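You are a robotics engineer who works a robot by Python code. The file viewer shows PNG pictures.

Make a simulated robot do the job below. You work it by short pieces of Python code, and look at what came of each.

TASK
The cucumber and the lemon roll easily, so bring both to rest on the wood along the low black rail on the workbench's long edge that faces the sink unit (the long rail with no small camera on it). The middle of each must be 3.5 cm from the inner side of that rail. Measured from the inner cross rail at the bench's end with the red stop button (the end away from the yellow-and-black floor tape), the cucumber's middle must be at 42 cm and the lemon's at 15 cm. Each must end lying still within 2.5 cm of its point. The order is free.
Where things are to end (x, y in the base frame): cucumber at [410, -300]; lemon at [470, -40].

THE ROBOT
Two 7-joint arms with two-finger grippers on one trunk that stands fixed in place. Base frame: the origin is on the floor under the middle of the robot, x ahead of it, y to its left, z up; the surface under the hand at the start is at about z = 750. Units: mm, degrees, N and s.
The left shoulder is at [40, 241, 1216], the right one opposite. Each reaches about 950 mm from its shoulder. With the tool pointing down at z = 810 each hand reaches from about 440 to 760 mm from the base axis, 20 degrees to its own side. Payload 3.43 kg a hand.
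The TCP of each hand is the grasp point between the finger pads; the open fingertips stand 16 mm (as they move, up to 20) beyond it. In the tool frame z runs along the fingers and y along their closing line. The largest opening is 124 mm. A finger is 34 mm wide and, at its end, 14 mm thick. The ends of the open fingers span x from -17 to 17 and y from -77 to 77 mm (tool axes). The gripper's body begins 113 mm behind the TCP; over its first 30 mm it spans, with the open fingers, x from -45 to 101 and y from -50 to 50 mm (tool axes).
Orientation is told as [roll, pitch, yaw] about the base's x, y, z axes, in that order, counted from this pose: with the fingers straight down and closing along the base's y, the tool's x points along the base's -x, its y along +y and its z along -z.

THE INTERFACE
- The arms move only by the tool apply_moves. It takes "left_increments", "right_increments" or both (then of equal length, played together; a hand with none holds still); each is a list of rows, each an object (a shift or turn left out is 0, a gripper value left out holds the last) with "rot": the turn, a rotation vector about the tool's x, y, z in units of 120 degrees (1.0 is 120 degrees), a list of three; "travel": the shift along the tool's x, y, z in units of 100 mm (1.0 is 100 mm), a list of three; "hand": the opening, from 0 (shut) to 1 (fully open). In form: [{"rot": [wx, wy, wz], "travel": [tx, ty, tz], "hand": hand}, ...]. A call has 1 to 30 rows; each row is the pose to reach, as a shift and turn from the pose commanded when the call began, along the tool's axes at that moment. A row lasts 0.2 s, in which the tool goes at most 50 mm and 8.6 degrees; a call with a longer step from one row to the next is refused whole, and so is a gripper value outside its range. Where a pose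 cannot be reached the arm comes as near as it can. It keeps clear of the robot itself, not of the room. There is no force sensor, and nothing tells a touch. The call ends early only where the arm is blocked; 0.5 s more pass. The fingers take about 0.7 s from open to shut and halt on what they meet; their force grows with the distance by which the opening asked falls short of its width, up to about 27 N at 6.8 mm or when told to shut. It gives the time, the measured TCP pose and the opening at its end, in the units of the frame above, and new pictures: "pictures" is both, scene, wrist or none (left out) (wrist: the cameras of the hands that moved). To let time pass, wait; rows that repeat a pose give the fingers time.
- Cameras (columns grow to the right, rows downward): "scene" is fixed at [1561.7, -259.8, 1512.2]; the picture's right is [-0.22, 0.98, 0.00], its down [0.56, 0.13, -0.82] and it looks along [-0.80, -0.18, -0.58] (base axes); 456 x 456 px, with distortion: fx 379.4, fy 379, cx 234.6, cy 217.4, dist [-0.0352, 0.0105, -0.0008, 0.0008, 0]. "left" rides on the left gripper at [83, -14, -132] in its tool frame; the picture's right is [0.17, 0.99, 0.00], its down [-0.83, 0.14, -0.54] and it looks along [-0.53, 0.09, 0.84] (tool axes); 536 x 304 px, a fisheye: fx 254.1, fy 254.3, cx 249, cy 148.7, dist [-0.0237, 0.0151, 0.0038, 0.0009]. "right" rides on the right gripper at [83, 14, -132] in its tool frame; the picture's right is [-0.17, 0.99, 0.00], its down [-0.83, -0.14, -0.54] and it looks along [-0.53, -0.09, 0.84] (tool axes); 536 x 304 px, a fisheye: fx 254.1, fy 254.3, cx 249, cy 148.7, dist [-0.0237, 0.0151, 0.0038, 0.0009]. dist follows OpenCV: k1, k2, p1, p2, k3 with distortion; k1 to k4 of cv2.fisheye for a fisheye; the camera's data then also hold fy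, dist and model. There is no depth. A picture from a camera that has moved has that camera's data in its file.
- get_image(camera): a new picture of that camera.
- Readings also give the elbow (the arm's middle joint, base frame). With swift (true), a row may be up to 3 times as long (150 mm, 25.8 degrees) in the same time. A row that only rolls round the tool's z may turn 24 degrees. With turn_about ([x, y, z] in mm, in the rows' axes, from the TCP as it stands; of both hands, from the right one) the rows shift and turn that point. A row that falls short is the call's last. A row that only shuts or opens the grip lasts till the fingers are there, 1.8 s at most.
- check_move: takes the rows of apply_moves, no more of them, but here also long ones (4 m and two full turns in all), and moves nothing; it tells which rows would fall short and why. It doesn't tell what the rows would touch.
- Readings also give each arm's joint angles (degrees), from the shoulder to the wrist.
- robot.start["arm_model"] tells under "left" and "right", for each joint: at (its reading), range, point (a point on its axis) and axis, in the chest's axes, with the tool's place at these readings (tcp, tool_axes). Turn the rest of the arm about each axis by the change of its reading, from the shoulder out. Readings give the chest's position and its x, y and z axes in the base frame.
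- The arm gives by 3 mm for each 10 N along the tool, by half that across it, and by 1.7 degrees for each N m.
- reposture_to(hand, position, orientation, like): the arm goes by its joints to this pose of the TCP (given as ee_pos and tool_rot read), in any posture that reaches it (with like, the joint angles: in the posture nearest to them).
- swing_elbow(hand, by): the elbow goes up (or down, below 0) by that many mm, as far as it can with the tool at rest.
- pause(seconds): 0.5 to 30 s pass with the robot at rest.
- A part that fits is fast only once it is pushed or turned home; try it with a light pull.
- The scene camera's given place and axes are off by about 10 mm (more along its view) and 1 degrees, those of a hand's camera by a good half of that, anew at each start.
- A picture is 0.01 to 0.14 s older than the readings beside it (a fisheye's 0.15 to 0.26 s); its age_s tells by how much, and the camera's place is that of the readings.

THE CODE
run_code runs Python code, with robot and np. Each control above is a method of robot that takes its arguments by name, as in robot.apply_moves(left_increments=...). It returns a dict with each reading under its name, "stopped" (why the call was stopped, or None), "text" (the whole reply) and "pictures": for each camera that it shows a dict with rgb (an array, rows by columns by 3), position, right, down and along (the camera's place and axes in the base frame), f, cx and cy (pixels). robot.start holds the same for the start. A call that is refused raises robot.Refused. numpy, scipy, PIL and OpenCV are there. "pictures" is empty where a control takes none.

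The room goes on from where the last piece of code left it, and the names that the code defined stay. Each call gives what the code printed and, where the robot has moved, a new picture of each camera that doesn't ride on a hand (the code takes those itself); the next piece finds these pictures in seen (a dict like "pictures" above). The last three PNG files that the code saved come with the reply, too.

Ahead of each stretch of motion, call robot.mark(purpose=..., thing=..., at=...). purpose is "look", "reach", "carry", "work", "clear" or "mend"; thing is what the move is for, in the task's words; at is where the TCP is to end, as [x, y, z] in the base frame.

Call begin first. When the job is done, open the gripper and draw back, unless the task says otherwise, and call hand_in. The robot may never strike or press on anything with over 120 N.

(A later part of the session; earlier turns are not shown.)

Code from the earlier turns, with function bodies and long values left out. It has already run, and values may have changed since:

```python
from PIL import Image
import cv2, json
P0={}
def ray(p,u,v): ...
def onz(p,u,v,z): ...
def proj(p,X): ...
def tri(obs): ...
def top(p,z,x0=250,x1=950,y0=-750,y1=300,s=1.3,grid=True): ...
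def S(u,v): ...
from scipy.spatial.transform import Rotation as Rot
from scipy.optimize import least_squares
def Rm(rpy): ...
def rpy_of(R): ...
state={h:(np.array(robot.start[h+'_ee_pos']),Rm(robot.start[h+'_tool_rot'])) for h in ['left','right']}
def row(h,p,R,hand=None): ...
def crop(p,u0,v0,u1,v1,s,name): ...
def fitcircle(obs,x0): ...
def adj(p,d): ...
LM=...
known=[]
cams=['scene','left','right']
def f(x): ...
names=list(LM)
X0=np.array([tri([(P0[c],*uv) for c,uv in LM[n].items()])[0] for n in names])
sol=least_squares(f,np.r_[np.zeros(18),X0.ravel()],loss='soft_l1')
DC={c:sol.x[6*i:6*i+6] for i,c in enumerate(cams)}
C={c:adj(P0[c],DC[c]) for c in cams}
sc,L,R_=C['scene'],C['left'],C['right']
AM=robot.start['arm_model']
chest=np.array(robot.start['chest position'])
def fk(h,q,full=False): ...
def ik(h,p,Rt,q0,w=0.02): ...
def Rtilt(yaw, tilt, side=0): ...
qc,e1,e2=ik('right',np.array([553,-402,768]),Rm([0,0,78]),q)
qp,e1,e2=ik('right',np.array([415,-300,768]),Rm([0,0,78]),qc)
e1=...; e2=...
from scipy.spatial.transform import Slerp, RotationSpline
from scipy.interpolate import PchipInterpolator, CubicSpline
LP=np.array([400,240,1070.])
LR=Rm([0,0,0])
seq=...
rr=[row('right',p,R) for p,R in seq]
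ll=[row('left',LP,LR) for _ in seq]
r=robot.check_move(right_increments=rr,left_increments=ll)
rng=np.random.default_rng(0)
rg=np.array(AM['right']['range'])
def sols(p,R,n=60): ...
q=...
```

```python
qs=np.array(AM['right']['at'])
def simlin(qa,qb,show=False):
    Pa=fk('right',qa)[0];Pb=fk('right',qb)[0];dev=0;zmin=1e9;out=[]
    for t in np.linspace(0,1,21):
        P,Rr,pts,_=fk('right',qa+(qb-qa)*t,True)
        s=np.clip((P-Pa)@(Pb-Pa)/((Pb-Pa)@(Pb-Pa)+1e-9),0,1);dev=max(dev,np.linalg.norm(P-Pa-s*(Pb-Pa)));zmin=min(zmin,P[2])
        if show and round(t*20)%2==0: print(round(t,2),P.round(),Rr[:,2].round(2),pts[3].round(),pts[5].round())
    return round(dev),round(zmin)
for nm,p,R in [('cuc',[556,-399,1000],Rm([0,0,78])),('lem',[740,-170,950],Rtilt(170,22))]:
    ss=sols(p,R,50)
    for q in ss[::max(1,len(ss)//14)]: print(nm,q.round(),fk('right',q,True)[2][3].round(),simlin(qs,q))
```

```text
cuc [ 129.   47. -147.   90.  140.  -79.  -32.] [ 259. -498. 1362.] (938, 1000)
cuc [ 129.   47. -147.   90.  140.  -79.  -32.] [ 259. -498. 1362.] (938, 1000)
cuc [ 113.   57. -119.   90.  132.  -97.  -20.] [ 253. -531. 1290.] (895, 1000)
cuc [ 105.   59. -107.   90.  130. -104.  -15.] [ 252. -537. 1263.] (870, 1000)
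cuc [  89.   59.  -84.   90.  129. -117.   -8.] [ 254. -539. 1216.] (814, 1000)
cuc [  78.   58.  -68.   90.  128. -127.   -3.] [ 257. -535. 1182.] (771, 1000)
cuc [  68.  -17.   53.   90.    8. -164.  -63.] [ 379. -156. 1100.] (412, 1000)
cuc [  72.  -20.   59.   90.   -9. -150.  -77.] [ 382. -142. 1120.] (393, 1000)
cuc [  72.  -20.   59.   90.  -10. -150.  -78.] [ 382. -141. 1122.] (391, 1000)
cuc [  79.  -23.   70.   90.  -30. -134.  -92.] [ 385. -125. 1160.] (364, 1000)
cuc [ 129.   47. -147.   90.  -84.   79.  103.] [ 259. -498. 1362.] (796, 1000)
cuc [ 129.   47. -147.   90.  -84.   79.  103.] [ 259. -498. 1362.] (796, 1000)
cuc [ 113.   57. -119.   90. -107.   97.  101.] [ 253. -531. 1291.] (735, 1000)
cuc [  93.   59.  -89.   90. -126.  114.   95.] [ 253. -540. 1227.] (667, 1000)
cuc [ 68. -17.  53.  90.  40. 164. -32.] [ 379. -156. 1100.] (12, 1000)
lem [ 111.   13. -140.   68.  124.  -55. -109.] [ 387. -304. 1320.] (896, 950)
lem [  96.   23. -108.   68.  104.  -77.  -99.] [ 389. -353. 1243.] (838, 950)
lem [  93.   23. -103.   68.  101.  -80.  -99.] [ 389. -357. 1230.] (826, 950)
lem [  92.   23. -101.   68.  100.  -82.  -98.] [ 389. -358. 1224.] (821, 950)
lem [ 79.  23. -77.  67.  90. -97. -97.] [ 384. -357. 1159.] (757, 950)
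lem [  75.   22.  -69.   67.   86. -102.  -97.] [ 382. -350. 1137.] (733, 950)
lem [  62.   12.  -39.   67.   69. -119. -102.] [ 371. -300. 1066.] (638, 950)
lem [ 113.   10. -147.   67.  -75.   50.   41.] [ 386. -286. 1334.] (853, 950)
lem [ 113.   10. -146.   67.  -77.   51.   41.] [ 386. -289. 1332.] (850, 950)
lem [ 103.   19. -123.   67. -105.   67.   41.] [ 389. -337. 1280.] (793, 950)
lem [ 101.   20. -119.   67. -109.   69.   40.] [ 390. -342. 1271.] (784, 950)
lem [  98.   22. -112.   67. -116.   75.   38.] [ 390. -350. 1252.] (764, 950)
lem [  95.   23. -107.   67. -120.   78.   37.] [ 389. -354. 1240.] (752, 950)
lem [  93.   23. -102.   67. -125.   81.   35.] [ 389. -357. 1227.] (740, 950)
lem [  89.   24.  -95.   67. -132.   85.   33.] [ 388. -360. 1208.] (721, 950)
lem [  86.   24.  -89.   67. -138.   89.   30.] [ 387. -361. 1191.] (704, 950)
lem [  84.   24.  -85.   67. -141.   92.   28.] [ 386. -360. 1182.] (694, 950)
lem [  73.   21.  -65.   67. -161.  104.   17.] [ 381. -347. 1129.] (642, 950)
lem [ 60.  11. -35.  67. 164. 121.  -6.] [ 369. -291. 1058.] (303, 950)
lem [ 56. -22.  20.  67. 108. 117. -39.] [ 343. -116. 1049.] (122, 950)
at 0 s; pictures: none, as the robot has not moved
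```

```python
def track(h,poses,q0,w=0.3):
    out=[];q=np.array(q0,float)
    for p,R in poses:
        for k in range(3): q,e1,e2=ik(h,np.array(p,float),R,q,w=0.05)
        out.append((q.copy(),e1,e2))
    return out
def path(wps,n,ease=True):
    # wps: list of (pos,R,hand); smooth curve through them, n rows, eased ends
    P=np.array([w[0] for w in wps],float); Rs=Rot.from_matrix(np.array([w[1] for w in wps])); H=np.array([w[2] for w in wps],float)
    d=np.maximum(np.linalg.norm(np.diff(P,axis=0),axis=1)/50,np.degrees((Rs[:-1].inv()*Rs[1:]).magnitude())/8.6)
    s=np.r_[0,np.cumsum(d)]; s/=s[-1]
    t=np.arange(1,n+1)/n
    if ease:
        a=min(0.3,2.5/n); tt=np.linspace(0,1,1001); v=np.minimum(1,np.minimum(tt/a,(1-tt)/a)); c=np.r_[0,np.cumsum((v[1:]+v[:-1])/2)]; t=np.interp(t,tt,c/c[-1])
    t=np.clip(t,0,1)
    pp=PchipInterpolator(s,P)(t); hh=PchipInterpolator(s,H)(t); RR=Slerp(s,Rs)(t).as_matrix()
    return list(zip(pp,RR,hh))
def steps(h,tr):
    P=np.array([state[h][0]]+[x[0] for x in tr]); Rs=Rot.from_matrix(np.array([state[h][1]]+[x[1] for x in tr]))
    return np.linalg.norm(np.diff(P,axis=0),axis=1).max().round(1),np.degrees((Rs[:-1].inv()*Rs[1:]).magnitude()).max().round(1)
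for M,yawM,tM in [([725,-330,1000],120,0),([730,-300,1000],130,0),([735,-290,1000],140,0),([750,-290,1000],140,4)]:
    tr=path([(state['right'][0],state['right'][1],1),([580,-520,1030],Rm([0,0,yawM*0.45]),0.85),(M,Rtilt(yawM,tM),0.65)],22)
    o=track('right',[(a,b) for a,b,c in tr],qs); qM=o[-1][0]; print('M',M,qM.round(),o[-1][1:],steps('right',tr))
    for E,tE in [([765,-170,980],8),([772,-170,980],9),([770,-170,980],8)]:
        for q3 in [-110,-135]:
            qE,e1,e2=ik('right',np.array(E,float),Rtilt(170,tE),np.array([90,0,q3,20,-q3-230,90,30.]),w=0.01)
            print('    E',E,tE,qE.round(),round(e1,1),simlin(qM,qE))
```

```text
M [725, -330, 1000] [ 93.  -7.  93.  31.  50. 111.   0.] (np.float64(1.8034763277439318e-07), np.float64(4.9752596628342956e-08)) (np.float64(24.2), np.float64(6.2))
    E [765, -170, 980] 8 [  93.    6. -103.   26. -110.   96.    1.] 0.0 (658, 980)
    E [765, -170, 980] 8 [  98.    4. -124.   26.  -87.   90.    2.] 0.0 (686, 980)
    E [772, -170, 980] 9 [  93.    4. -103.   22. -110.   96.   -1.] 0.0 (649, 980)
    E [772, -170, 980] 9 [  97.    2. -124.   22.  -87.   90.    0.] 0.0 (673, 980)
    E [770, -170, 980] 8 [  93.    2. -103.   19. -110.   97.   -4.] 0.0 (639, 980)
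    E [770, -170, 980] 8 [  96.    1. -125.   19.  -86.   93.   -3.] 0.0 (659, 980)
M [730, -300, 1000] [ 94.  -9.  95.  29.  48. 111.  -6.] (np.float64(3.498428896436584e-07), np.float64(9.639899704835907e-08)) (np.float64(27.8), np.float64(6.7))
    E [765, -170, 980] 8 [  93.    6. -103.   26. -110.   96.    1.] 0.0 (654, 980)
    E [765, -170, 980] 8 [  98.    4. -124.   26.  -87.   90.    2.] 0.0 (682, 980)
    E [772, -170, 980] 9 [  93.    4. -103.   22. -110.   96.   -1.] 0.0 (644, 980)
    E [772, -170, 980] 9 [  97.    2. -124.   22.  -87.   90.    0.] 0.0 (669, 980)
    E [770, -170, 980] 8 [  93.    2. -103.   19. -110.   97.   -4.] 0.0 (634, 980)
    E [770, -170, 980] 8 [  96.    1. -125.   19.  -86.   93.   -3.] 0.0 (655, 980)
M [735, -290, 1000] [ 94.  -7.  97.  24.  47. 111. -12.] (np.float64(2.282057500229172e-06), np.float64(6.189567759126703e-07)) (np.float64(29.2), np.float64(7.2))
    E [765, -170, 980] 8 [  93.    6. -103.   26. -110.   96.    1.] 0.0 (642, 980)
    E [765, -170, 980] 8 [  98.    4. -124.   26.  -87.   90.    2.] 0.0 (669, 980)
    E [772, -170, 980] 9 [  93.    4. -103.   22. -110.   96.   -1.] 0.0 (632, 980)
    E [772, -170, 980] 9 [  97.    2. -124.   22.  -87.   90.    0.] 0.0 (656, 980)
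    E [770, -170, 980] 8 [  93.    2. -103.   19. -110.   97.   -4.] 0.0 (621, 980)
    E [770, -170, 980] 8 [  96.    1. -125.   19.  -86.   93.   -3.] 0.0 (642, 980)
M [750, -290, 1000] [ 93.  -7.  94.  22.  50. 106.  -9.] (np.float64(5.371625326486878e-06), np.float64(1.4487453687915934e-06)) (np.float64(30.1), np.float64(7.2))
    E [765, -170, 980] 8 [  93.    6. -103.   26. -110.   96.    1.] 0.0 (640, 980)
    E [765, -170, 980] 8 [  98.    4. -124.   26.  -87.   90.    2.] 0.0 (666, 980)
    E [772, -170, 980] 9 [  93.    4. -103.   22. -110.   96.   -1.] 0.0 (629, 980)
    E [772, -170, 980] 9 [  97.    2. -124.   22.  -87.   90.    0.] 0.0 (652, 980)
    E [770, -170, 980] 8 [  93.    2. -103.   19. -110.   97.   -4.] 0.0 (618, 980)
    E [770, -170, 980] 8 [  96.    1. -125.   19.  -86.   93.   -3.] 0.0 (638, 980)
at 0 s; pictures: none, as the robot has not moved
```

```python
def chk(seq,left=True):
    rr=[row('right',p,R) for p,R in seq]
    kw={'right_increments':rr}
    if left: kw['left_increments']=[row('left',LP,LR) for _ in seq]
    return robot.check_move(**kw)['text']
for p,R in [([400,-300,1050],Rm([0,0,78])),([400,-330,950],Rm([0,0,78])),([418,-300,880],Rm([0,0,78])),([418,-300,768],Rm([0,0,78])),([474,-40,774],Rtilt(168,22)),([474,-40,774],Rtilt(190,25)),([474,-40,900],Rtilt(168,22)),([474,-40,1000],Rtilt(168,0))]:
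    print(p,rpy_of(R).round(),chk([([500,-550,1030],Rm([0,0,40])),(p,R)]))
print(chk([([580,-520,1030],Rm([0,0,60])),([720,-300,1000],Rtilt(130,5)),([750,-170,920],Rtilt(170,18)),([783,-167,774],Rtilt(170,22))]))
```

```text
[400, -300, 1050] [ 0.  0. 78.] right hand would fall short: row 2 (row 2: the arm would meet the robot's body; short by 59.0 mm and 8.0 degrees; another posture of the arm reaches the last pose)
[400, -330, 950] [ 0.  0. 78.] right hand would fall short: row 2 (row 2: the arm would meet the robot's body; short by 31.0 mm and 5.0 degrees; another posture of the arm reaches the last pose)
[418, -300, 880] [ 0.  0. 78.] right hand would fall short: row 2 (row 2: the arm would meet the robot's body; short by 54.0 mm and 6.0 degrees; another posture of the arm reaches the last pose)
[418, -300, 768] [ 0.  0. 78.] right hand would fall short: row 2 (row 2: joint 2, 3 at its end (1 is at the shoulder); short by 18.0 mm and 2.0 degrees; another posture of the arm reaches the last pose)
[474, -40, 774] [  0.  22. 168.] right hand would fall short: row 2 (row 2: the arm would meet the robot's body; short by 377.0 mm and 85.0 degrees; another posture of the arm reaches the last pose)
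[474, -40, 774] [   0.   25. -170.] right hand would fall short: row 2 (row 2: the arm would meet the robot's body; short by 250.0 mm and 92.0 degrees; another posture of the arm reaches the last pose)
[474, -40, 900] [  0.  22. 168.] right hand would fall short: row 2 (row 2: the arm would meet the robot's body; short by 350.0 mm and 86.0 degrees; no clear posture reaches the last pose from here; it does with the tool turned by [-3.0, -15.0, 0.0] degrees about the base axes)
[474, -40, 1000] [  0.   0. 168.] right hand would fall short: row 2 (row 2: the arm would meet the robot's body; short by 304.0 mm and 76.0 degrees; no clear posture reaches the last pose from here; it does with the tool turned by [15.0, -3.0, 0.0] degrees about the base axes)
every row is in reach
at 0 s; pictures: scene
```

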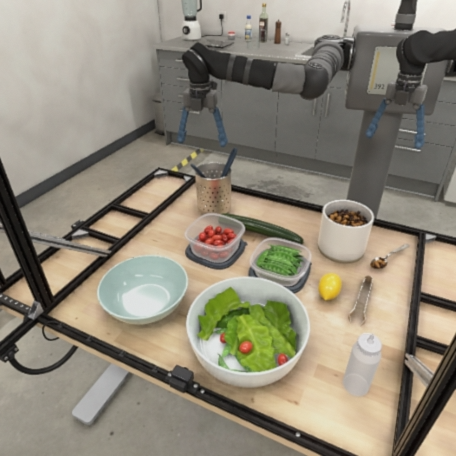

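```python
SH=np.array([40,-241.3,0])+chest
def swv(q):
    P,Rr,pts,_=fk('right',q,True); w=pts[5]-SH; w/=np.linalg.norm(w)
    d=np.array([0,0,-1.]); d-=w*(d@w); d/=np.linalg.norm(d); o=np.cross(d,w)
    # elbow direction from joint 4 axis
    e=pts[3]-SH; e-=w*(e@w)
    return np.degrees(np.arctan2(e@o,e@d))
def ik3(p,Rt,q3,q0):
    idx=[0,1,3,4,5,6]
    def g(x):
        q=np.array(q0,float);q[idx]=x;q[2]=q3
        P,Rr=fk('right',q); return np.r_[P-p,Rot.from_matrix(Rt.T@Rr).as_rotvec(degrees=True)*4]
    lo=np.array([-66,-90,1,-400,1,-400.]);hi=np.array([200,147,144,400,179,400.])
    r=least_squares(g,np.clip(np.array(q0,float)[idx],lo+.1,hi-.1),bounds=(lo,hi)); q=np.array(q0,float);q[idx]=r.x;q[2]=q3
    return q,np.linalg.norm(r.fun)
def scan(nm,p,R,q3s=(140,110,80,50,25,0,-15,-30,-45,-60,-75)):
    print(nm,p); q=np.array([90,-20,140,60,50,60,0.])
    for q3 in q3s:
        q,e=ik3(np.array(p,float),R,q3,q); ok=e<1 and np.all(q>=rg[:,0]) and np.all(q<=rg[:,1])
        print('   ','ok' if ok else '--',q.round().astype(int).tolist(),fk('right',q,True)[2][3].round().astype(int).tolist(),round(e))
scan('lg',[783,-167,774],Rtilt(170,22))
scan('l up',[740,-160,920],Rtilt(170,28))
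scan('l mid',[600,-90,930],Rtilt(180,35))
scan('l over',[474,-40,850],Rtilt(175,28))
scan('lp',[474,-40,774],Rtilt(175,22))
scan('cg',[556,-399,768],Rm([0,0,78]))
scan('cp',[418,-300,768],Rm([0,0,78]))
def Rc(lean,yaw=78): # lean>0: fingers point outward, about the cucumber's axis
    return Rot.from_rotvec(-lean*np.array([np.cos(np.radians(yaw)),np.sin(np.radians(yaw)),0]),degrees=True).as_matrix()@Rm([0,0,yaw])
print(Rc(15)[:,2])
scan('cp back',[412,-300,768],Rc(-12),(147,130,110))
scan('cp back up',[412,-300,850],Rc(-15),(147,130,110))
```

```text
lg [783, -167, 774]
    ok [82, -17, 140, 29, 29, 45, -2] [391, -155, 1145] 0
    ok [76, -20, 110, 29, 59, 52, -11] [382, -140, 1123] 0
    ok [69, -21, 80, 29, 84, 61, -14] [373, -137, 1097] 0
    ok [63, -18, 50, 29, 107, 70, -13] [366, -149, 1072] 0
    ok [59, -14, 25, 29, 126, 75, -10] [363, -167, 1056] 0
    ok [58, -8, 0, 29, 147, 78, -4] [364, -192, 1049] 0
    ok [58, -4, -15, 29, 160, 78, 0] [367, -207, 1050] 0
    -- [60, -1, -30, 29, 174, 78, 5] [370, -221, 1055] 0
    -- [62, 2, -45, 29, 187, 76, 10] [375, -234, 1063] 0
    -- [65, 5, -60, 29, 201, 73, 15] [380, -243, 1074] 0
    -- [68, 6, -75, 29, 216, 69, 19] [385, -249, 1087] 0
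l up [740, -160, 920]
    -- [108, -35, 140, 73, 62, 38, -31] [345, -49, 1292] 0
    -- [94, -43, 110, 73, 79, 56, -39] [330, -14, 1224] 0
    -- [77, -44, 80, 73, 89, 72, -41] [320, -9, 1155] 0
    -- [61, -38, 50, 73, 99, 88, -40] [314, -33, 1085] 0
    -- [51, -27, 25, 73, 110, 102, -36] [315, -83, 1029] 0
    ok [47, -12, 0, 73, 127, 114, -25] [325, -166, 995] 0
    ok [49, -1, -15, 73, 141, 116, -15] [335, -223, 996] 0
    ok [52, 8, -30, 73, 157, 114, -3] [346, -275, 1015] 0
    -- [58, 15, -45, 73, 173, 109, 9] [357, -316, 1046] 0
    -- [66, 21, -60, 73, 188, 102, 20] [368, -345, 1085] 0
    -- [74, 24, -75, 73, 202, 93, 31] [376, -361, 1127] 0
l mid [600, -90, 930]
    -- [118, -63, 140, 110, 109, 47, -75] [213, 78, 1280] 0
    -- [95, -70, 110, 110, 107, 59, -70] [194, 94, 1219] 0
    -- [70, -71, 80, 110, 106, 68, -67] [184, 95, 1170] 0
    -- [46, -66, 50, 110, 105, 79, -63] [176, 86, 1114] 0
    -- [30, -56, 25, 110, 106, 93, -59] [172, 56, 1043] 0
    -- [22, -32, 0, 110, 110, 116, -49] [188, -45, 942] 0
    ok [25, -12, -15, 110, 119, 129, -37] [219, -154, 907] 0
    ok [33, 5, -30, 110, 135, 133, -18] [260, -259, 922] 0
    ok [43, 18, -45, 110, 153, 127, 4] [297, -334, 970] 0
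    -- [54, 26, -60, 110, 170, 118, 23] [325, -378, 1029] 0
    -- [66, 31, -75, 110, 183, 108, 38] [346, -402, 1090] 0
l over [474, -40, 850]
    -- [112, -84, 140, 119, 111, 49, -57] [102, 122, 1215] 0
    -- [84, -86, 110, 119, 110, 52, -56] [94, 123, 1200] 0
    -- [55, -86, 80, 119, 109, 54, -55] [89, 123, 1189] 0
    -- [27, -85, 50, 119, 108, 57, -54] [83, 123, 1176] 0
    -- [4, -82, 25, 119, 107, 61, -52] [74, 120, 1153] 0
    -- [-9, -64, 0, 119, 104, 81, -46] [48, 90, 1055] 0
    -- [-3, -37, -15, 119, 103, 110, -38] [56, -13, 928] 0
    ok [9, -11, -30, 119, 107, 136, -27] [121, -155, 868] 0
    ok [22, 7, -45, 119, 120, 146, -9] [199, -261, 885] 0
    ok [36, 17, -60, 119, 141, 141, 15] [264, -323, 937] 0
    ok [50, 23, -75, 119, 161, 130, 38] [315, -355, 1000] 0
lp [474, -40, 774]
    -- [100, -74, 140, 110, 114, 40, -61] [165, 106, 1214] 0
    -- [75, -78, 110, 110, 111, 48, -56] [139, 112, 1179] 0
    -- [49, -78, 80, 110, 109, 54, -53] [122, 112, 1153] 0
    -- [23, -76, 50, 110, 108, 61, -50] [104, 109, 1120] 0
    -- [5, -68, 25, 110, 107, 71, -46] [82, 95, 1072] 0
    -- [-4, -47, 0, 110, 108, 93, -37] [56, 28, 966] 0
    -- [0, -26, -15, 110, 112, 113, -28] [69, -71, 891] 0
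    ok [8, -6, -30, 110, 121, 127, -15] [119, -184, 862] 0
    ok [19, 8, -45, 110, 136, 130, 4] [183, -270, 879] 0
    ok [32, 17, -60, 110, 152, 125, 23] [242, -324, 921] 0
    -- [45, 23, -75, 110, 168, 117, 41] [292, -353, 973] 0
cg [556, -399, 768]
    ok [98, -8, 140, 80, 54, 52, 29] [406, -207, 1242] 0
    ok [81, -20, 110, 80, 73, 78, 17] [389, -144, 1151] 0
    ok [62, -21, 80, 80, 84, 102, 13] [355, -136, 1056] 0
    ok [44, -13, 50, 80, 94, 126, 12] [308, -179, 971] 0
    ok [33, 1, 25, 80, 110, 143, 19] [264, -261, 925] 0
    ok [29, 20, 0, 80, 144, 141, 44] [234, -368, 931] 0
    -- [30, 31, -15, 80, 168, 131, 62] [227, -424, 958] 0
    -- [35, 40, -30, 80, 188, 119, 77] [229, -465, 994] 0
    -- [42, 47, -45, 80, 204, 109, 88] [235, -491, 1031] 0
    -- [50, 51, -60, 80, 216, 100, 95] [244, -507, 1065] 0
    -- [59, 53, -75, 80, 226, 92, 101] [254, -515, 1097] 0
cp [418, -300, 768]
    -- [100, -31, 140, 114, 88, 53, 3] [365, -70, 1249] 0
    -- [78, -43, 110, 114, 88, 81, 2] [318, -10, 1145] 0
    -- [54, -45, 80, 114, 87, 103, 1] [270, -3, 1054] 0
    -- [30, -37, 50, 114, 86, 129, 0] [213, -41, 960] 0
    ok [14, -18, 25, 114, 81, 163, -6] [156, -139, 882] 0
    -- [7, 14, 0, 115, 107, 179, 20] [115, -328, 867] 4
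    ok [10, 32, -15, 114, 157, 147, 70] [126, -427, 911] 0
    -- [17, 45, -30, 114, 183, 127, 96] [146, -488, 966] 0
    -- [27, 53, -45, 114, 198, 113, 110] [167, -520, 1015] 0
    -- [38, 58, -60, 114, 208, 103, 120] [186, -537, 1054] 0
    -- [50, 61, -75, 114, 215, 95, 127] [203, -544, 1089] 0
[ 0.25316323 -0.05381151 -0.96592583]
cp back [412, -300, 768]
    ok [104, -21, 147, 105, 60, 50, 24] [384, -123, 1273] 0
    -- [93, -32, 130, 105, 67, 69, 15] [365, -66, 1214] 0
    -- [79, -39, 110, 105, 70, 87, 9] [337, -34, 1147] 0
cp back up [412, -300, 850]
    ok [115, -22, 147, 109, 45, 58, 30] [366, -120, 1337] 0
    -- [104, -33, 130, 109, 53, 76, 16] [357, -62, 1273] 0
    -- [89, -40, 110, 109, 56, 95, 6] [341, -28, 1200] 0
at 0 s; pictures: none, as the robot has not moved
```

```python
def Rc2(lean,side=0,yaw=78):
    R=Rc(lean,yaw)
    # side>0: body leans to -y (about the horizontal closing line)
    ax=np.array([np.sin(np.radians(yaw)),-np.cos(np.radians(yaw)),0])
    return Rot.from_rotvec(side*ax,degrees=True).as_matrix()@R
print(Rc2(0,10)[:,2])
for lean,side in [(-8,0),(-12,0),(-16,0),(-20,0),(-10,5),(-10,10),(-14,6),(-14,10),(0,10),(0,15)]:
    R=Rc2(lean,side)
    print(lean,side,chk([([520,-470,1015],Rm([0,0,50])),([570,-400,900],R),([556,-399,768],R),([553,-385,840],R),([545,-370,905],R),([480,-335,905],R),([430,-305,860],R),([412,-300,800],R),([412,-300,768],R),([440,-305,870],R)]))
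```

```text
[ 0.03610349  0.16985355 -0.98480775]
-8 0 right hand would fall short: row 7, 8, 10 (row 7: the arm would meet the robot's body; short by 19.0 mm and 0.0 degrees; another posture of the arm reaches the last pose)
-12 0 every row is in reach
-16 0 every row is in reach
-20 0 every row is in reach
-10 5 every row is in reach
-10 10 every row is in reach
-14 6 every row is in reach
-14 10 every row is in reach
0 10 every row is in reach
0 15 every row is in reach
at 0 s; pictures: scene
```

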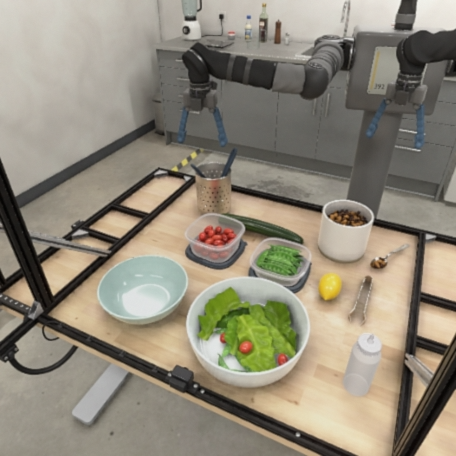

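```python
def gpts(w):
    pts=[]
    for z in np.linspace(-113,18,12):
        t=(z+113)/131; yo=(w/2+14)*t+52*(1-t)+6*np.sin(np.pi*t); yi=w/2*t+25*(1-t)
        for x in (-17,0,17):
            for s in (-1,1): pts+=[(x,s*yo,z),(x,s*yi,z)]
    for z in (-113,-128,-143,-160):
        for x in np.linspace(-45,105,7):
            for y in np.linspace(-52,52,5): pts.append((x,y,z))
    for z in (-175,-200,-225,-250):
        for a in np.linspace(0,2*np.pi,12,endpoint=False): pts.append((50*np.cos(a),50*np.sin(a),z))
    return np.array(pts)
A_=np.array([0.213,0.977,0]);N_=np.array([0.977,-0.213,0])
def dcyl(X,c,r,ztop):
    dr=np.hypot(X[:,0]-c[0],X[:,1]-c[1])-r; dz=X[:,2]-ztop
    return np.where((dr>0)&(dz>0),np.hypot(dr,dz),np.maximum(dr,dz))
def dcap(X,a,b,r):
    a=np.array(a,float);b=np.array(b,float);t=np.clip((X-a)@(b-a)/((b-a)@(b-a)),0,1); return np.linalg.norm(X-a-t[:,None]*(b-a),axis=1)-r
def dbox(X,c,hs,rc,ztop):
    d=X-np.r_[c,0]; u=np.abs(np.stack([d@A_,d@N_],1))-(hs-rc); dr=np.linalg.norm(np.maximum(u,0),axis=1)+np.minimum(u.max(1),0)-rc; dz=X[:,2]-ztop
    return np.where((dr>0)&(dz>0),np.hypot(dr,dz),np.maximum(dr,dz))
OBS={'pot':lambda X:dcyl(X,(581,-134),74,882),'holder':lambda X:dcyl(X,(438.5,-580.5),63,902),
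 'hA':lambda X:dcap(X,(440,-580,830),(391,-517,958),14),'hB':lambda X:dcap(X,(440,-580,830),(506,-626,942),14),
 'tom':lambda X:dbox(X,(672,-517),80,35,822),'pea':lambda X:dbox(X,(724,-303),80,35,805),'bowl':lambda X:dcyl(X,(984,-353),142,835)}
def clear(tr,extra=None):
    best={k:1e9 for k in OBS}
    for p,R,h in tr:
        X=gpts(h*124)@R.T+p
        if extra is not None: X=np.r_[X,extra@R.T+p]
        for k,fn in OBS.items(): best[k]=min(best[k],round(float(fn(X).min())))
    return best
def upd(r):
    for h in ['left','right']:
        state[h]=(np.array(r[h+'_ee_pos']),Rm(r[h+'_tool_rot']))
def go(tr=None,tl=None,pictures='both'):
    kw={}
    if tr: kw['right_increments']=[row('right',*x) for x in tr]
    if tl: kw['left_increments']=[row('left',*x) for x in tl]
    c=robot.check_move(**kw)['text']
    if 'every row' not in c: print('NOT MOVED',c); return None
    r=robot.apply_moves(pictures=pictures,**kw)
    print(r['text'])
    if r['stopped']: upd(r)
    else:
        if tr: state['right']=(tr[-1][0],tr[-1][1])
        if tl: state['left']=(tl[-1][0],tl[-1][1])
    return r
RC=Rc2(-12,4)
cuc=np.array([556,-399.5,763.])
pre=cuc-RC[:,2]*115
tr=path([(*state['right'],1),([515,-510,1015],Rm([0,0,36]),0.8),([570,-425,965],Rc2(-8,3,68),0.62),(pre,RC,0.58)],14)
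tl=path([(*state['left'],1),(LP,LR,1)],14)
print(pre,steps('right',tr),steps('left',tl),clear(tr),clear([(cuc+[0,0,5],RC,0.58)]))
assert min(clear(tr).values())>15
robot.mark(purpose='reach',thing='cucumber',at=[556,-399,768])
r1=go(tr,tl)
p=r1['pictures']['right']; Image.fromarray(p['rgb']).resize((1608,912),Image.LANCZOS).save('w.png')
```

```text
[ 577.75593742 -412.14636174  875.21296147] (np.float64(39.9), np.float64(7.4)) (np.float64(23.1), np.float64(1.9)) {'pot': 181, 'holder': 91, 'hA': 39, 'hB': 40, 'tom': 24, 'pea': 62, 'bowl': 214} {'pot': 155, 'holder': 38, 'hA': 85, 'hB': 88, 'tom': 0, 'pea': 43, 'bowl': 209}
time: 3.4
left_ee_pos: [398.8, 240.1, 1069.0]
left_tool_rot: [-0.2, 0.0, 0.1]
left_gripper_width: 124.3
left_joint angles: [124.2, 56.5, -112.2, 126.4, -103.1, 102.5, -146.4]
left_elbow: [232.7, 530.9, 1335.8]
right_ee_pos: [574.9, -412.7, 873.6]
right_tool_rot: [12.2, -4.1, 78.0]
right_gripper_width: 73.2
right_joint angles: [83.1, -12.0, 95.8, 64.7, 51.0, 113.0, 11.6]
right_elbow: [404.0, -198.1, 1167.3]
left joints allow a turn about the tool's z of: [20.0, -350.0]
right joints allow a turn about the tool's z of: [180.0, -210.0]
chest position: [0.6, 1.0, 1216.3]
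chest axes: [[1.0, 0.0, 0.0], [0.0, 1.0, 0.0], [0.0, 0.0, 1.0]]
at 3 s; pictures: scene, w.png
```

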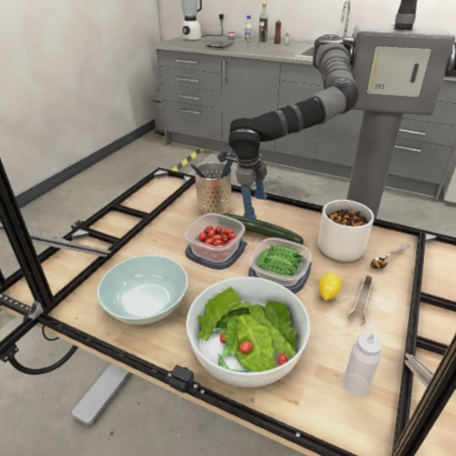

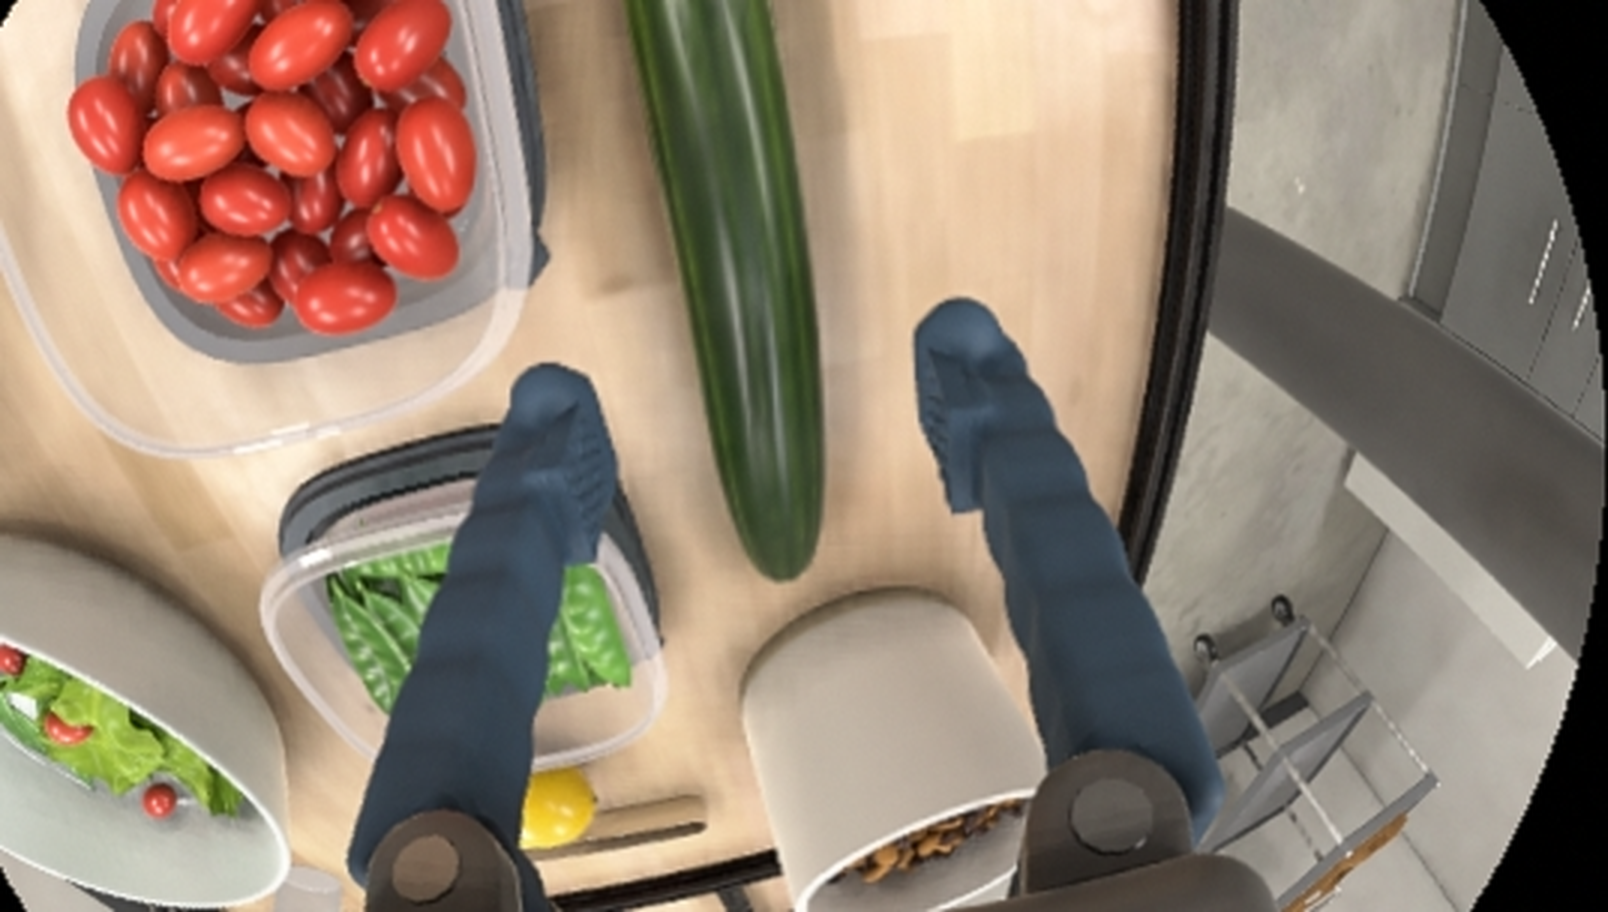

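```python
W1=robot.get_image(camera='right')['pictures']['right']; print({k:v for k,v in W1.items() if k!='rgb'})
S1=robot.get_image(camera='scene')['pictures']['scene']
Image.fromarray(top(W1,743,x0=300,x1=850,y0=-620,y1=-100,s=2)).save('t1.png')
Image.fromarray(top(C['right'],743,x0=300,x1=850,y0=-620,y1=-100,s=2)).save('t2.png')
Image.fromarray(top(C['scene'],743,x0=300,x1=850,y0=-620,y1=-100,s=2)).save('t3.png')
```

```text
{'position': array([ 570.4, -505.7,  999.9]), 'right': array([-0.911,  0.349,  0.22 ]), 'down': array([0.4111, 0.7227, 0.5556]), 'along': array([ 0.0349,  0.5966, -0.8018]), 'f': 254.1, 'cx': 249.0, 'cy': 148.7, 'fy': 254.3, 'dist': array([-0.0237,  0.0151,  0.0038,  0.0009]), 'model': 'fisheye', 'age_s': 0.234}
at 3 s; pictures: t1.png, t2.png, t3.png
```

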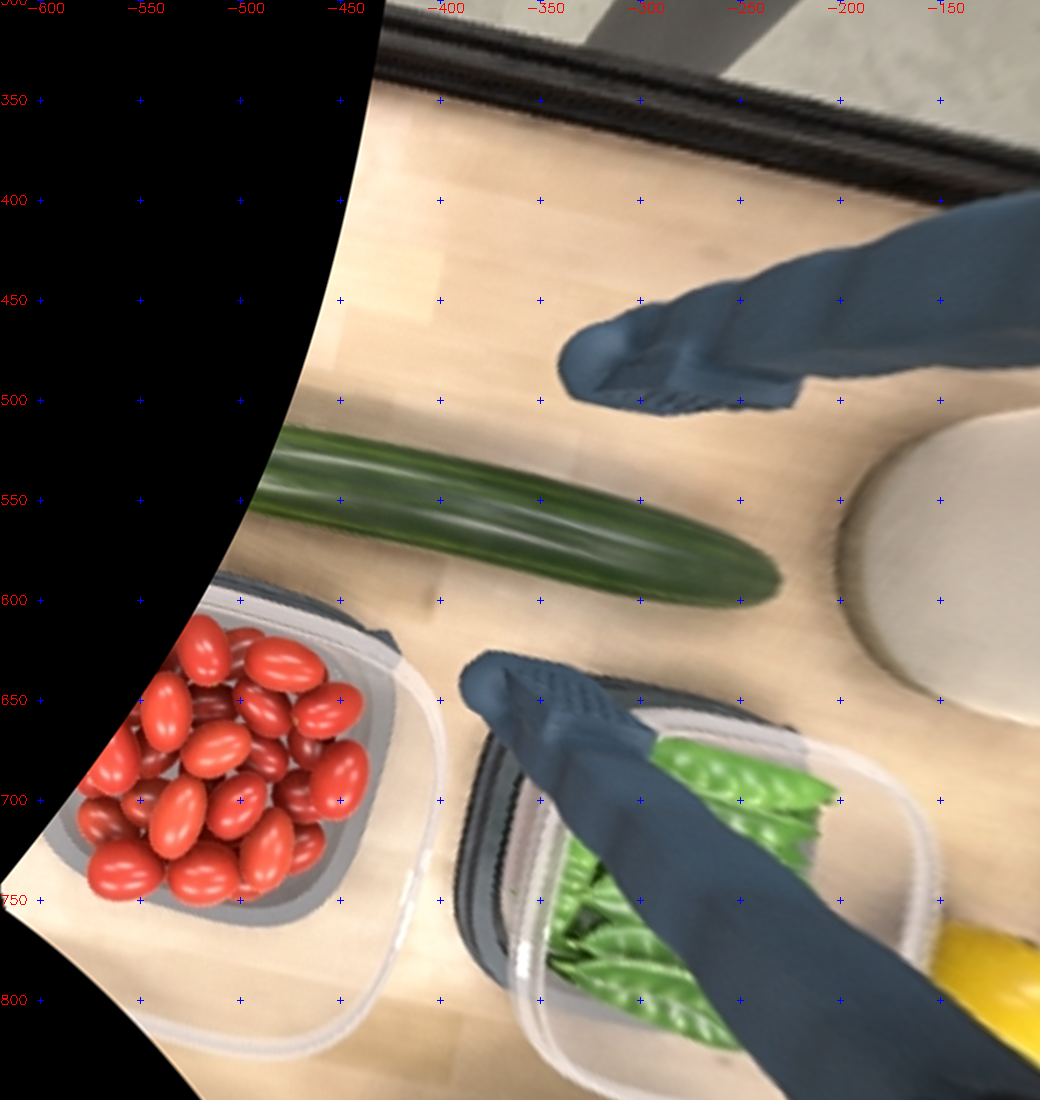

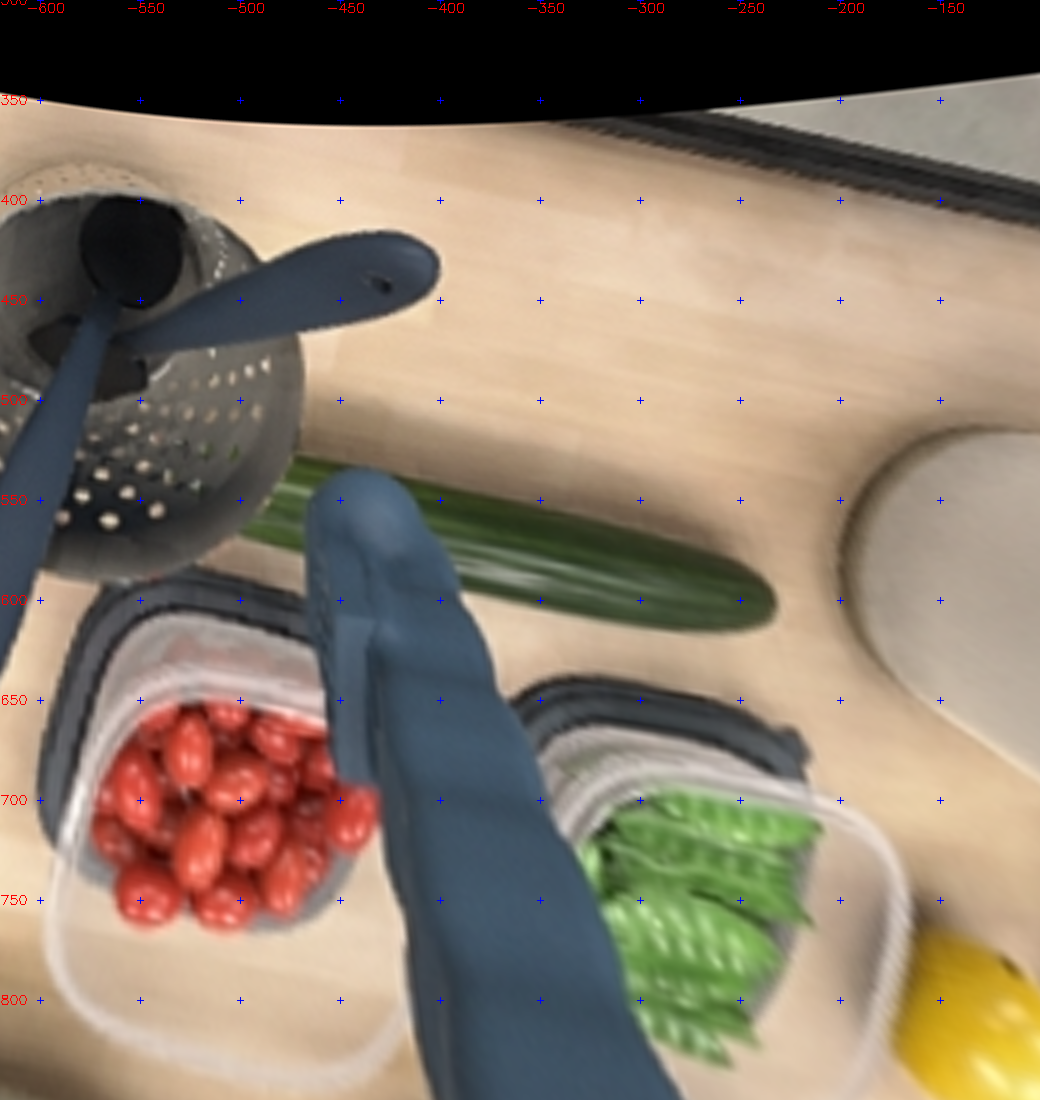

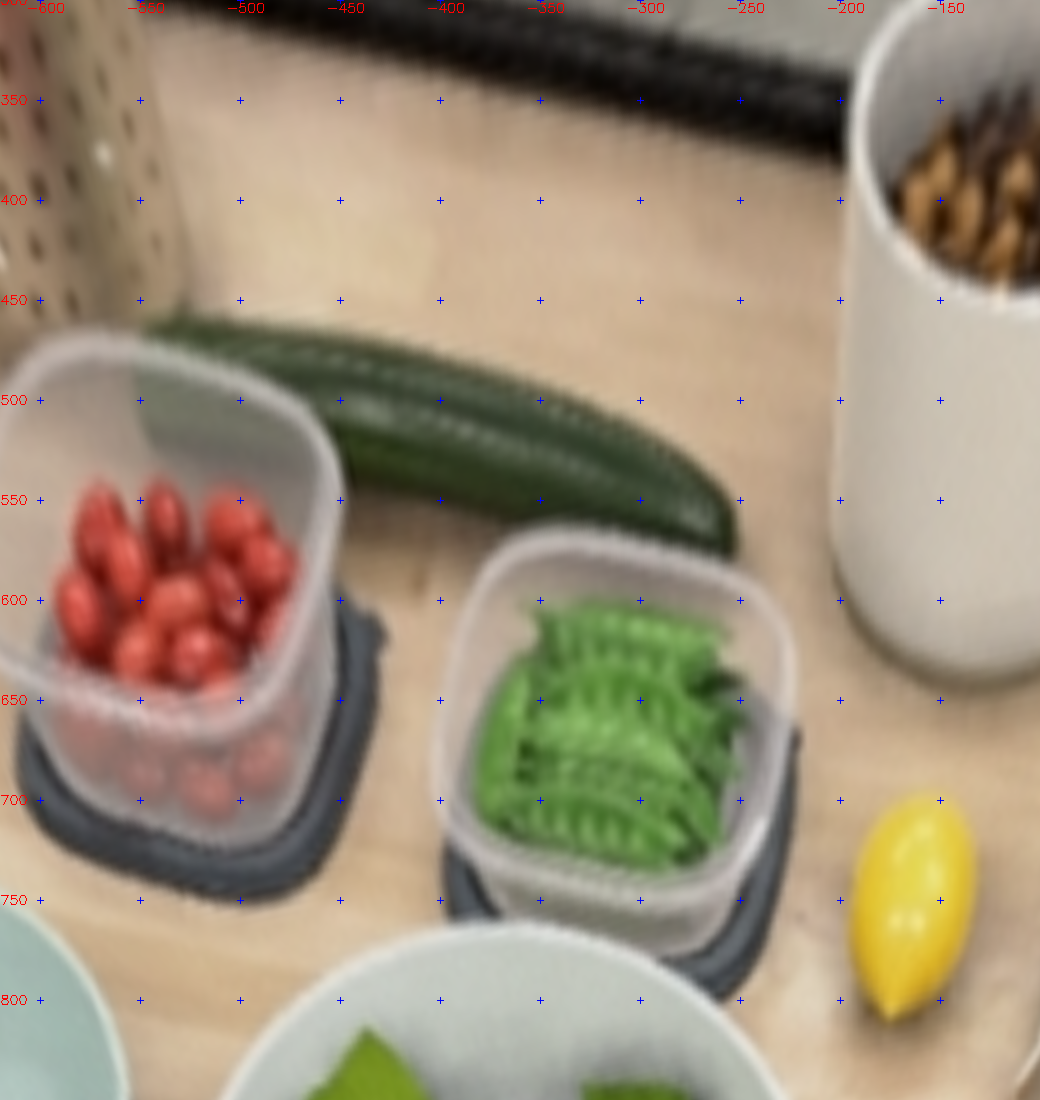

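```python
def adjc(p,d):
    B=np.array([p['right'],p['down'],p['along']],float).T
    U,_,Vt=np.linalg.svd(B); B=U@Vt
    q=dict(p); q['position']=np.array(p['position'])+B@d[:3]
    B2=B@Rot.from_rotvec(d[3:6],degrees=True).as_matrix()
    q['right'],q['down'],q['along']=B2.T; return q
V={'scene':(P0['scene'],0),'left':(P0['left'],1),'right':(P0['right'],2),'W1':(W1,2)}
LM['cucP']['W1']=S(783,579)
LM.update({
 'knot2':{'scene':(253.3,239),'W1':S(607,288)},
 'tab2':{'scene':(246.8,243.5),'W1':S(550,258)},
 'stem':{'right':(453,175.1),'W1':S(596,799)},
 'sa1':{'scene':S(847,1078),'W1':S(160,800)},
 'sa2':{'scene':S(737,1041),'left':(191.1,267.1),'W1':S(68,728)},
 'to1':{'right':(303.1,195.1),'W1':S(105,125)},'to2':{'right':(320.1,193.5),'W1':S(158,215)},'to3':{'right':(314.7,185.5),'W1':S(193,143)},
 'to4':{'right':(348.1,174.3),'W1':S(346,297)},'to5':{'right':(323.1,172.1),'W1':S(290,135)},'to6':{'right':(312.7,167.1),'W1':S(300,45)},
})
# rail foot (inner side, on the wood): edges found along columns/rows
def edge(p,a,b):
    g=p['rgb'].astype(np.float32).mean(2); t=np.linspace(0,1,200); u=a[0]+(b[0]-a[0])*t; v=a[1]+(b[1]-a[1])*t
    s=cv2.remap(g,u[None].astype(np.float32),v[None].astype(np.float32),cv2.INTER_LINEAR)[0]
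    d=np.gradient(cv2.GaussianBlur(s[None],(0,0),5)[0]); i=np.argmin(d); return u[i],v[i]
foot=[('W1',edge(W1,(380-k*0,v),(400,v))) for k,v in enumerate([5,30,55,80])]+[('W1',edge(W1,(372,v),(392,v))) for v in [105,125]]+[('W1',edge(W1,(366,v),(386,v))) for v in [150,165]]
foot+=[('scene',edge(P0['scene'],(u,v+6),(u,v-4))) for u,v in [(240,193),(260,198),(280,202),(300,207),(315,210),(380,226),(395,230),(410,233)]]
cross=[('left',edge(P0['left'],(u-7,v),(u+4,v))) for u,v in [(326,75),(323,100),(319,130),(314,160),(309,190),(303,220)]]+[('scene',edge(P0['scene'],(u-6,v),(u+4,v))) for u,v in [(417,245),(414,270),(411,300),(407,330)]]
def bundle(zprior=(750,5)):
    global names,CV,DM,LMX,geo
    names=list(LM)
    X0=np.array([tri([(V[c][0],*uv) for c,uv in LM[n].items()])[0] for n in names])
    vn=list(V)
    def f(x):
        Cc={c:adjc(V[c][0],x[6*V[c][1]:6*V[c][1]+6]) for c in V}; g=x[18:22]; X=x[22:].reshape(-1,3); r=[]
        for i in range(3):
            s=1 if i==0 else 0.55
            r+=list(x[6*i:6*i+3]/(7*s))+list(x[6*i+3:6*i+6]/(0.7*s))
        for n,Xi in zip(names,X):
            for c,uv in LM[n].items(): r+=list((proj(Cc[c],Xi)[0]-uv)/0.8)
            if n.startswith('knot'): r.append((Xi[2]-g[0])/0.5)
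        for Xk,uv in known: r+=list((proj(Cc['scene'],Xk)[0]-uv)/1.5)
        th=np.radians(g[1]); nn=np.array([np.cos(th),-np.sin(th),0]); aa=np.array([np.sin(th),np.cos(th),0])
        for c,uv in foot: r.append((onz(Cc[c],*uv,g[0])@nn-g[2])/(3 if c=='scene' else 1.2))
        for c,uv in cross: r.append((onz(Cc[c],*uv,g[0])@aa-g[3])/2)
        r.append((g[0]-zprior[0])/zprior[1])
        return np.array(r)
    s=least_squares(f,np.r_[np.zeros(18),747,12.3,428,208,X0.ravel()],loss='soft_l1')
    DM=s.x[:18].reshape(3,6); geo=s.x[18:22]; CV={c:adjc(V[c][0],DM[V[c][1]]) for c in V}; LMX=dict(zip(names,s.x[22:].reshape(-1,3)))
    cov=np.linalg.inv(s.jac.T@s.jac)
    print(DM.round(2)); print('z,angle,n_rail,a_cross',geo.round(1),np.sqrt(np.diag(cov))[18:22].round(1))
    for n in names: print(n,LMX[n].round(1),[(proj(CV[c],LMX[n])[0]-uv).round(1).tolist() for c,uv in LM[n].items()])
    print(np.round(s.fun[-len(foot)-len(cross)-1:],1))
bundle()
th=np.radians(geo[1]); N_=np.array([np.cos(th),-np.sin(th),0]); A_=np.array([np.sin(th),np.cos(th),0])
print('targets',(N_*(geo[2]+35)+A_*(geo[3]-420)).round(1),(N_*(geo[2]+35)+A_*(geo[3]-150)).round(1))
Image.fromarray(top(CV['W1'],geo[0]+20,x0=450,x1=800,y0=-620,y1=-200,s=2.5)).save('t1.png')
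Image.fromarray(top(CV['W1'],822,x0=450,x1=800,y0=-620,y1=-200,s=2.5)).save('t2.png')
Image.fromarray(top(CV['scene'],822,x0=450,x1=800,y0=-620,y1=-200,s=2.5)).save('t3.png')
```

```text
[[ 4.76  0.48  4.57  0.25  0.11  0.05]
 [ 2.02  1.74  1.24 -0.22  0.46  0.17]
 [ 1.02 -0.1  -3.75 -0.18  0.02 -0.02]]
z,angle,n_rail,a_cross [749.5  12.7 428.7 219.5] [3.3 0.3 4.  4.3]
br0 [468.9 138.7 765.7] [[-0.1, 0.0], [0.1, 0.0]]
br1 [476.1 171.2 764.8] [[0.3, -0.0], [-0.2, -0.0]]
br2 [500.4 134.2 762. ] [[0.4, -0.0], [-0.2, -0.0]]
spoon [515.3  81.9 746.1] [[-0.2, 0.1], [0.1, 0.1], [0.1, -0.1]]
spbowl [638.6 -21.4 756.6] [[0.0, 0.0], [-0.0, -0.0]]
tab [ 670.6 -217.5  743.1] [[-0.0, 0.0], [0.0, -0.0]]
t1 [ 883.1 -110.   755.6] [[-0.0, 0.2], [-0.2, 0.2], [0.2, -0.2]]
t2 [889.5 -84.3 755.1] [[-0.4, 0.2], [0.0, 0.1], [0.6, -0.1]]
lemon [ 786.4 -164.   775. ] [[-0.1, -0.1], [0.2, -0.5], [-0.0, 0.5]]
hA [ 389.9 -509.8  964.6] [[1.5, -0.3], [-0.2, 0.1]]
cucP [ 591.5 -247.6  760.7] [[0.9, 0.7], [-0.3, 0.3], [-0.7, 0.2], [0.6, 0.0]]
cucM [ 528.2 -545.4  759.1] [[-0.4, -0.6], [0.6, -0.1]]
knot2 [ 601.1 -407.8  749.5] [[-0.5, 0.3], [0.1, 0.1]]
tab2 [ 615.6 -424.8  740.3] [[-0.1, 0.0], [0.0, 0.0]]
stem [ 741.7 -163.2  784.7] [[-0.3, -0.4], [-0.0, 0.4]]
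sa1 [1032.4 -262.5  762.9] [[0.3, -0.1], [-0.2, -0.1]]
sa2 [1020.3 -348.   765.8] [[0.7, 0.1], [-0.4, 0.0], [-0.2, -0.1]]
to1 [ 707.6 -550.8  788.1] [[-0.0, 0.0], [0.0, 0.0]]
to2 [ 705.7 -517.   792.3] [[0.2, -0.3], [-0.2, -0.0]]
to3 [ 682.7 -527.7  791.8] [[0.2, -0.3], [-0.2, -0.0]]
to4 [ 665.1 -462.4  795.7] [[0.5, -0.2], [-0.2, -0.1]]
to5 [ 655.8 -511.9  789.6] [[-0.2, 0.2], [0.1, 0.1]]
to6 [ 639.6 -532.2  791.2] [[-0.4, 0.4], [0.2, 0.1]]
[-0.   0.3  0.   0.1 -0.2 -0.4  0.1  0.  -0.6 -0.   0.2  0.4 -0.6 -0.3
  0.2  0.7 -0.4 -0.3  0.   0.2  0.  -0.6 -0.3  0.7  0.5  0.1 -0.1]
targets [ 408.5 -297.3    0. ] [467.7 -33.9   0. ]
at 3 s; pictures: t1.png, t2.png, t3.png
```

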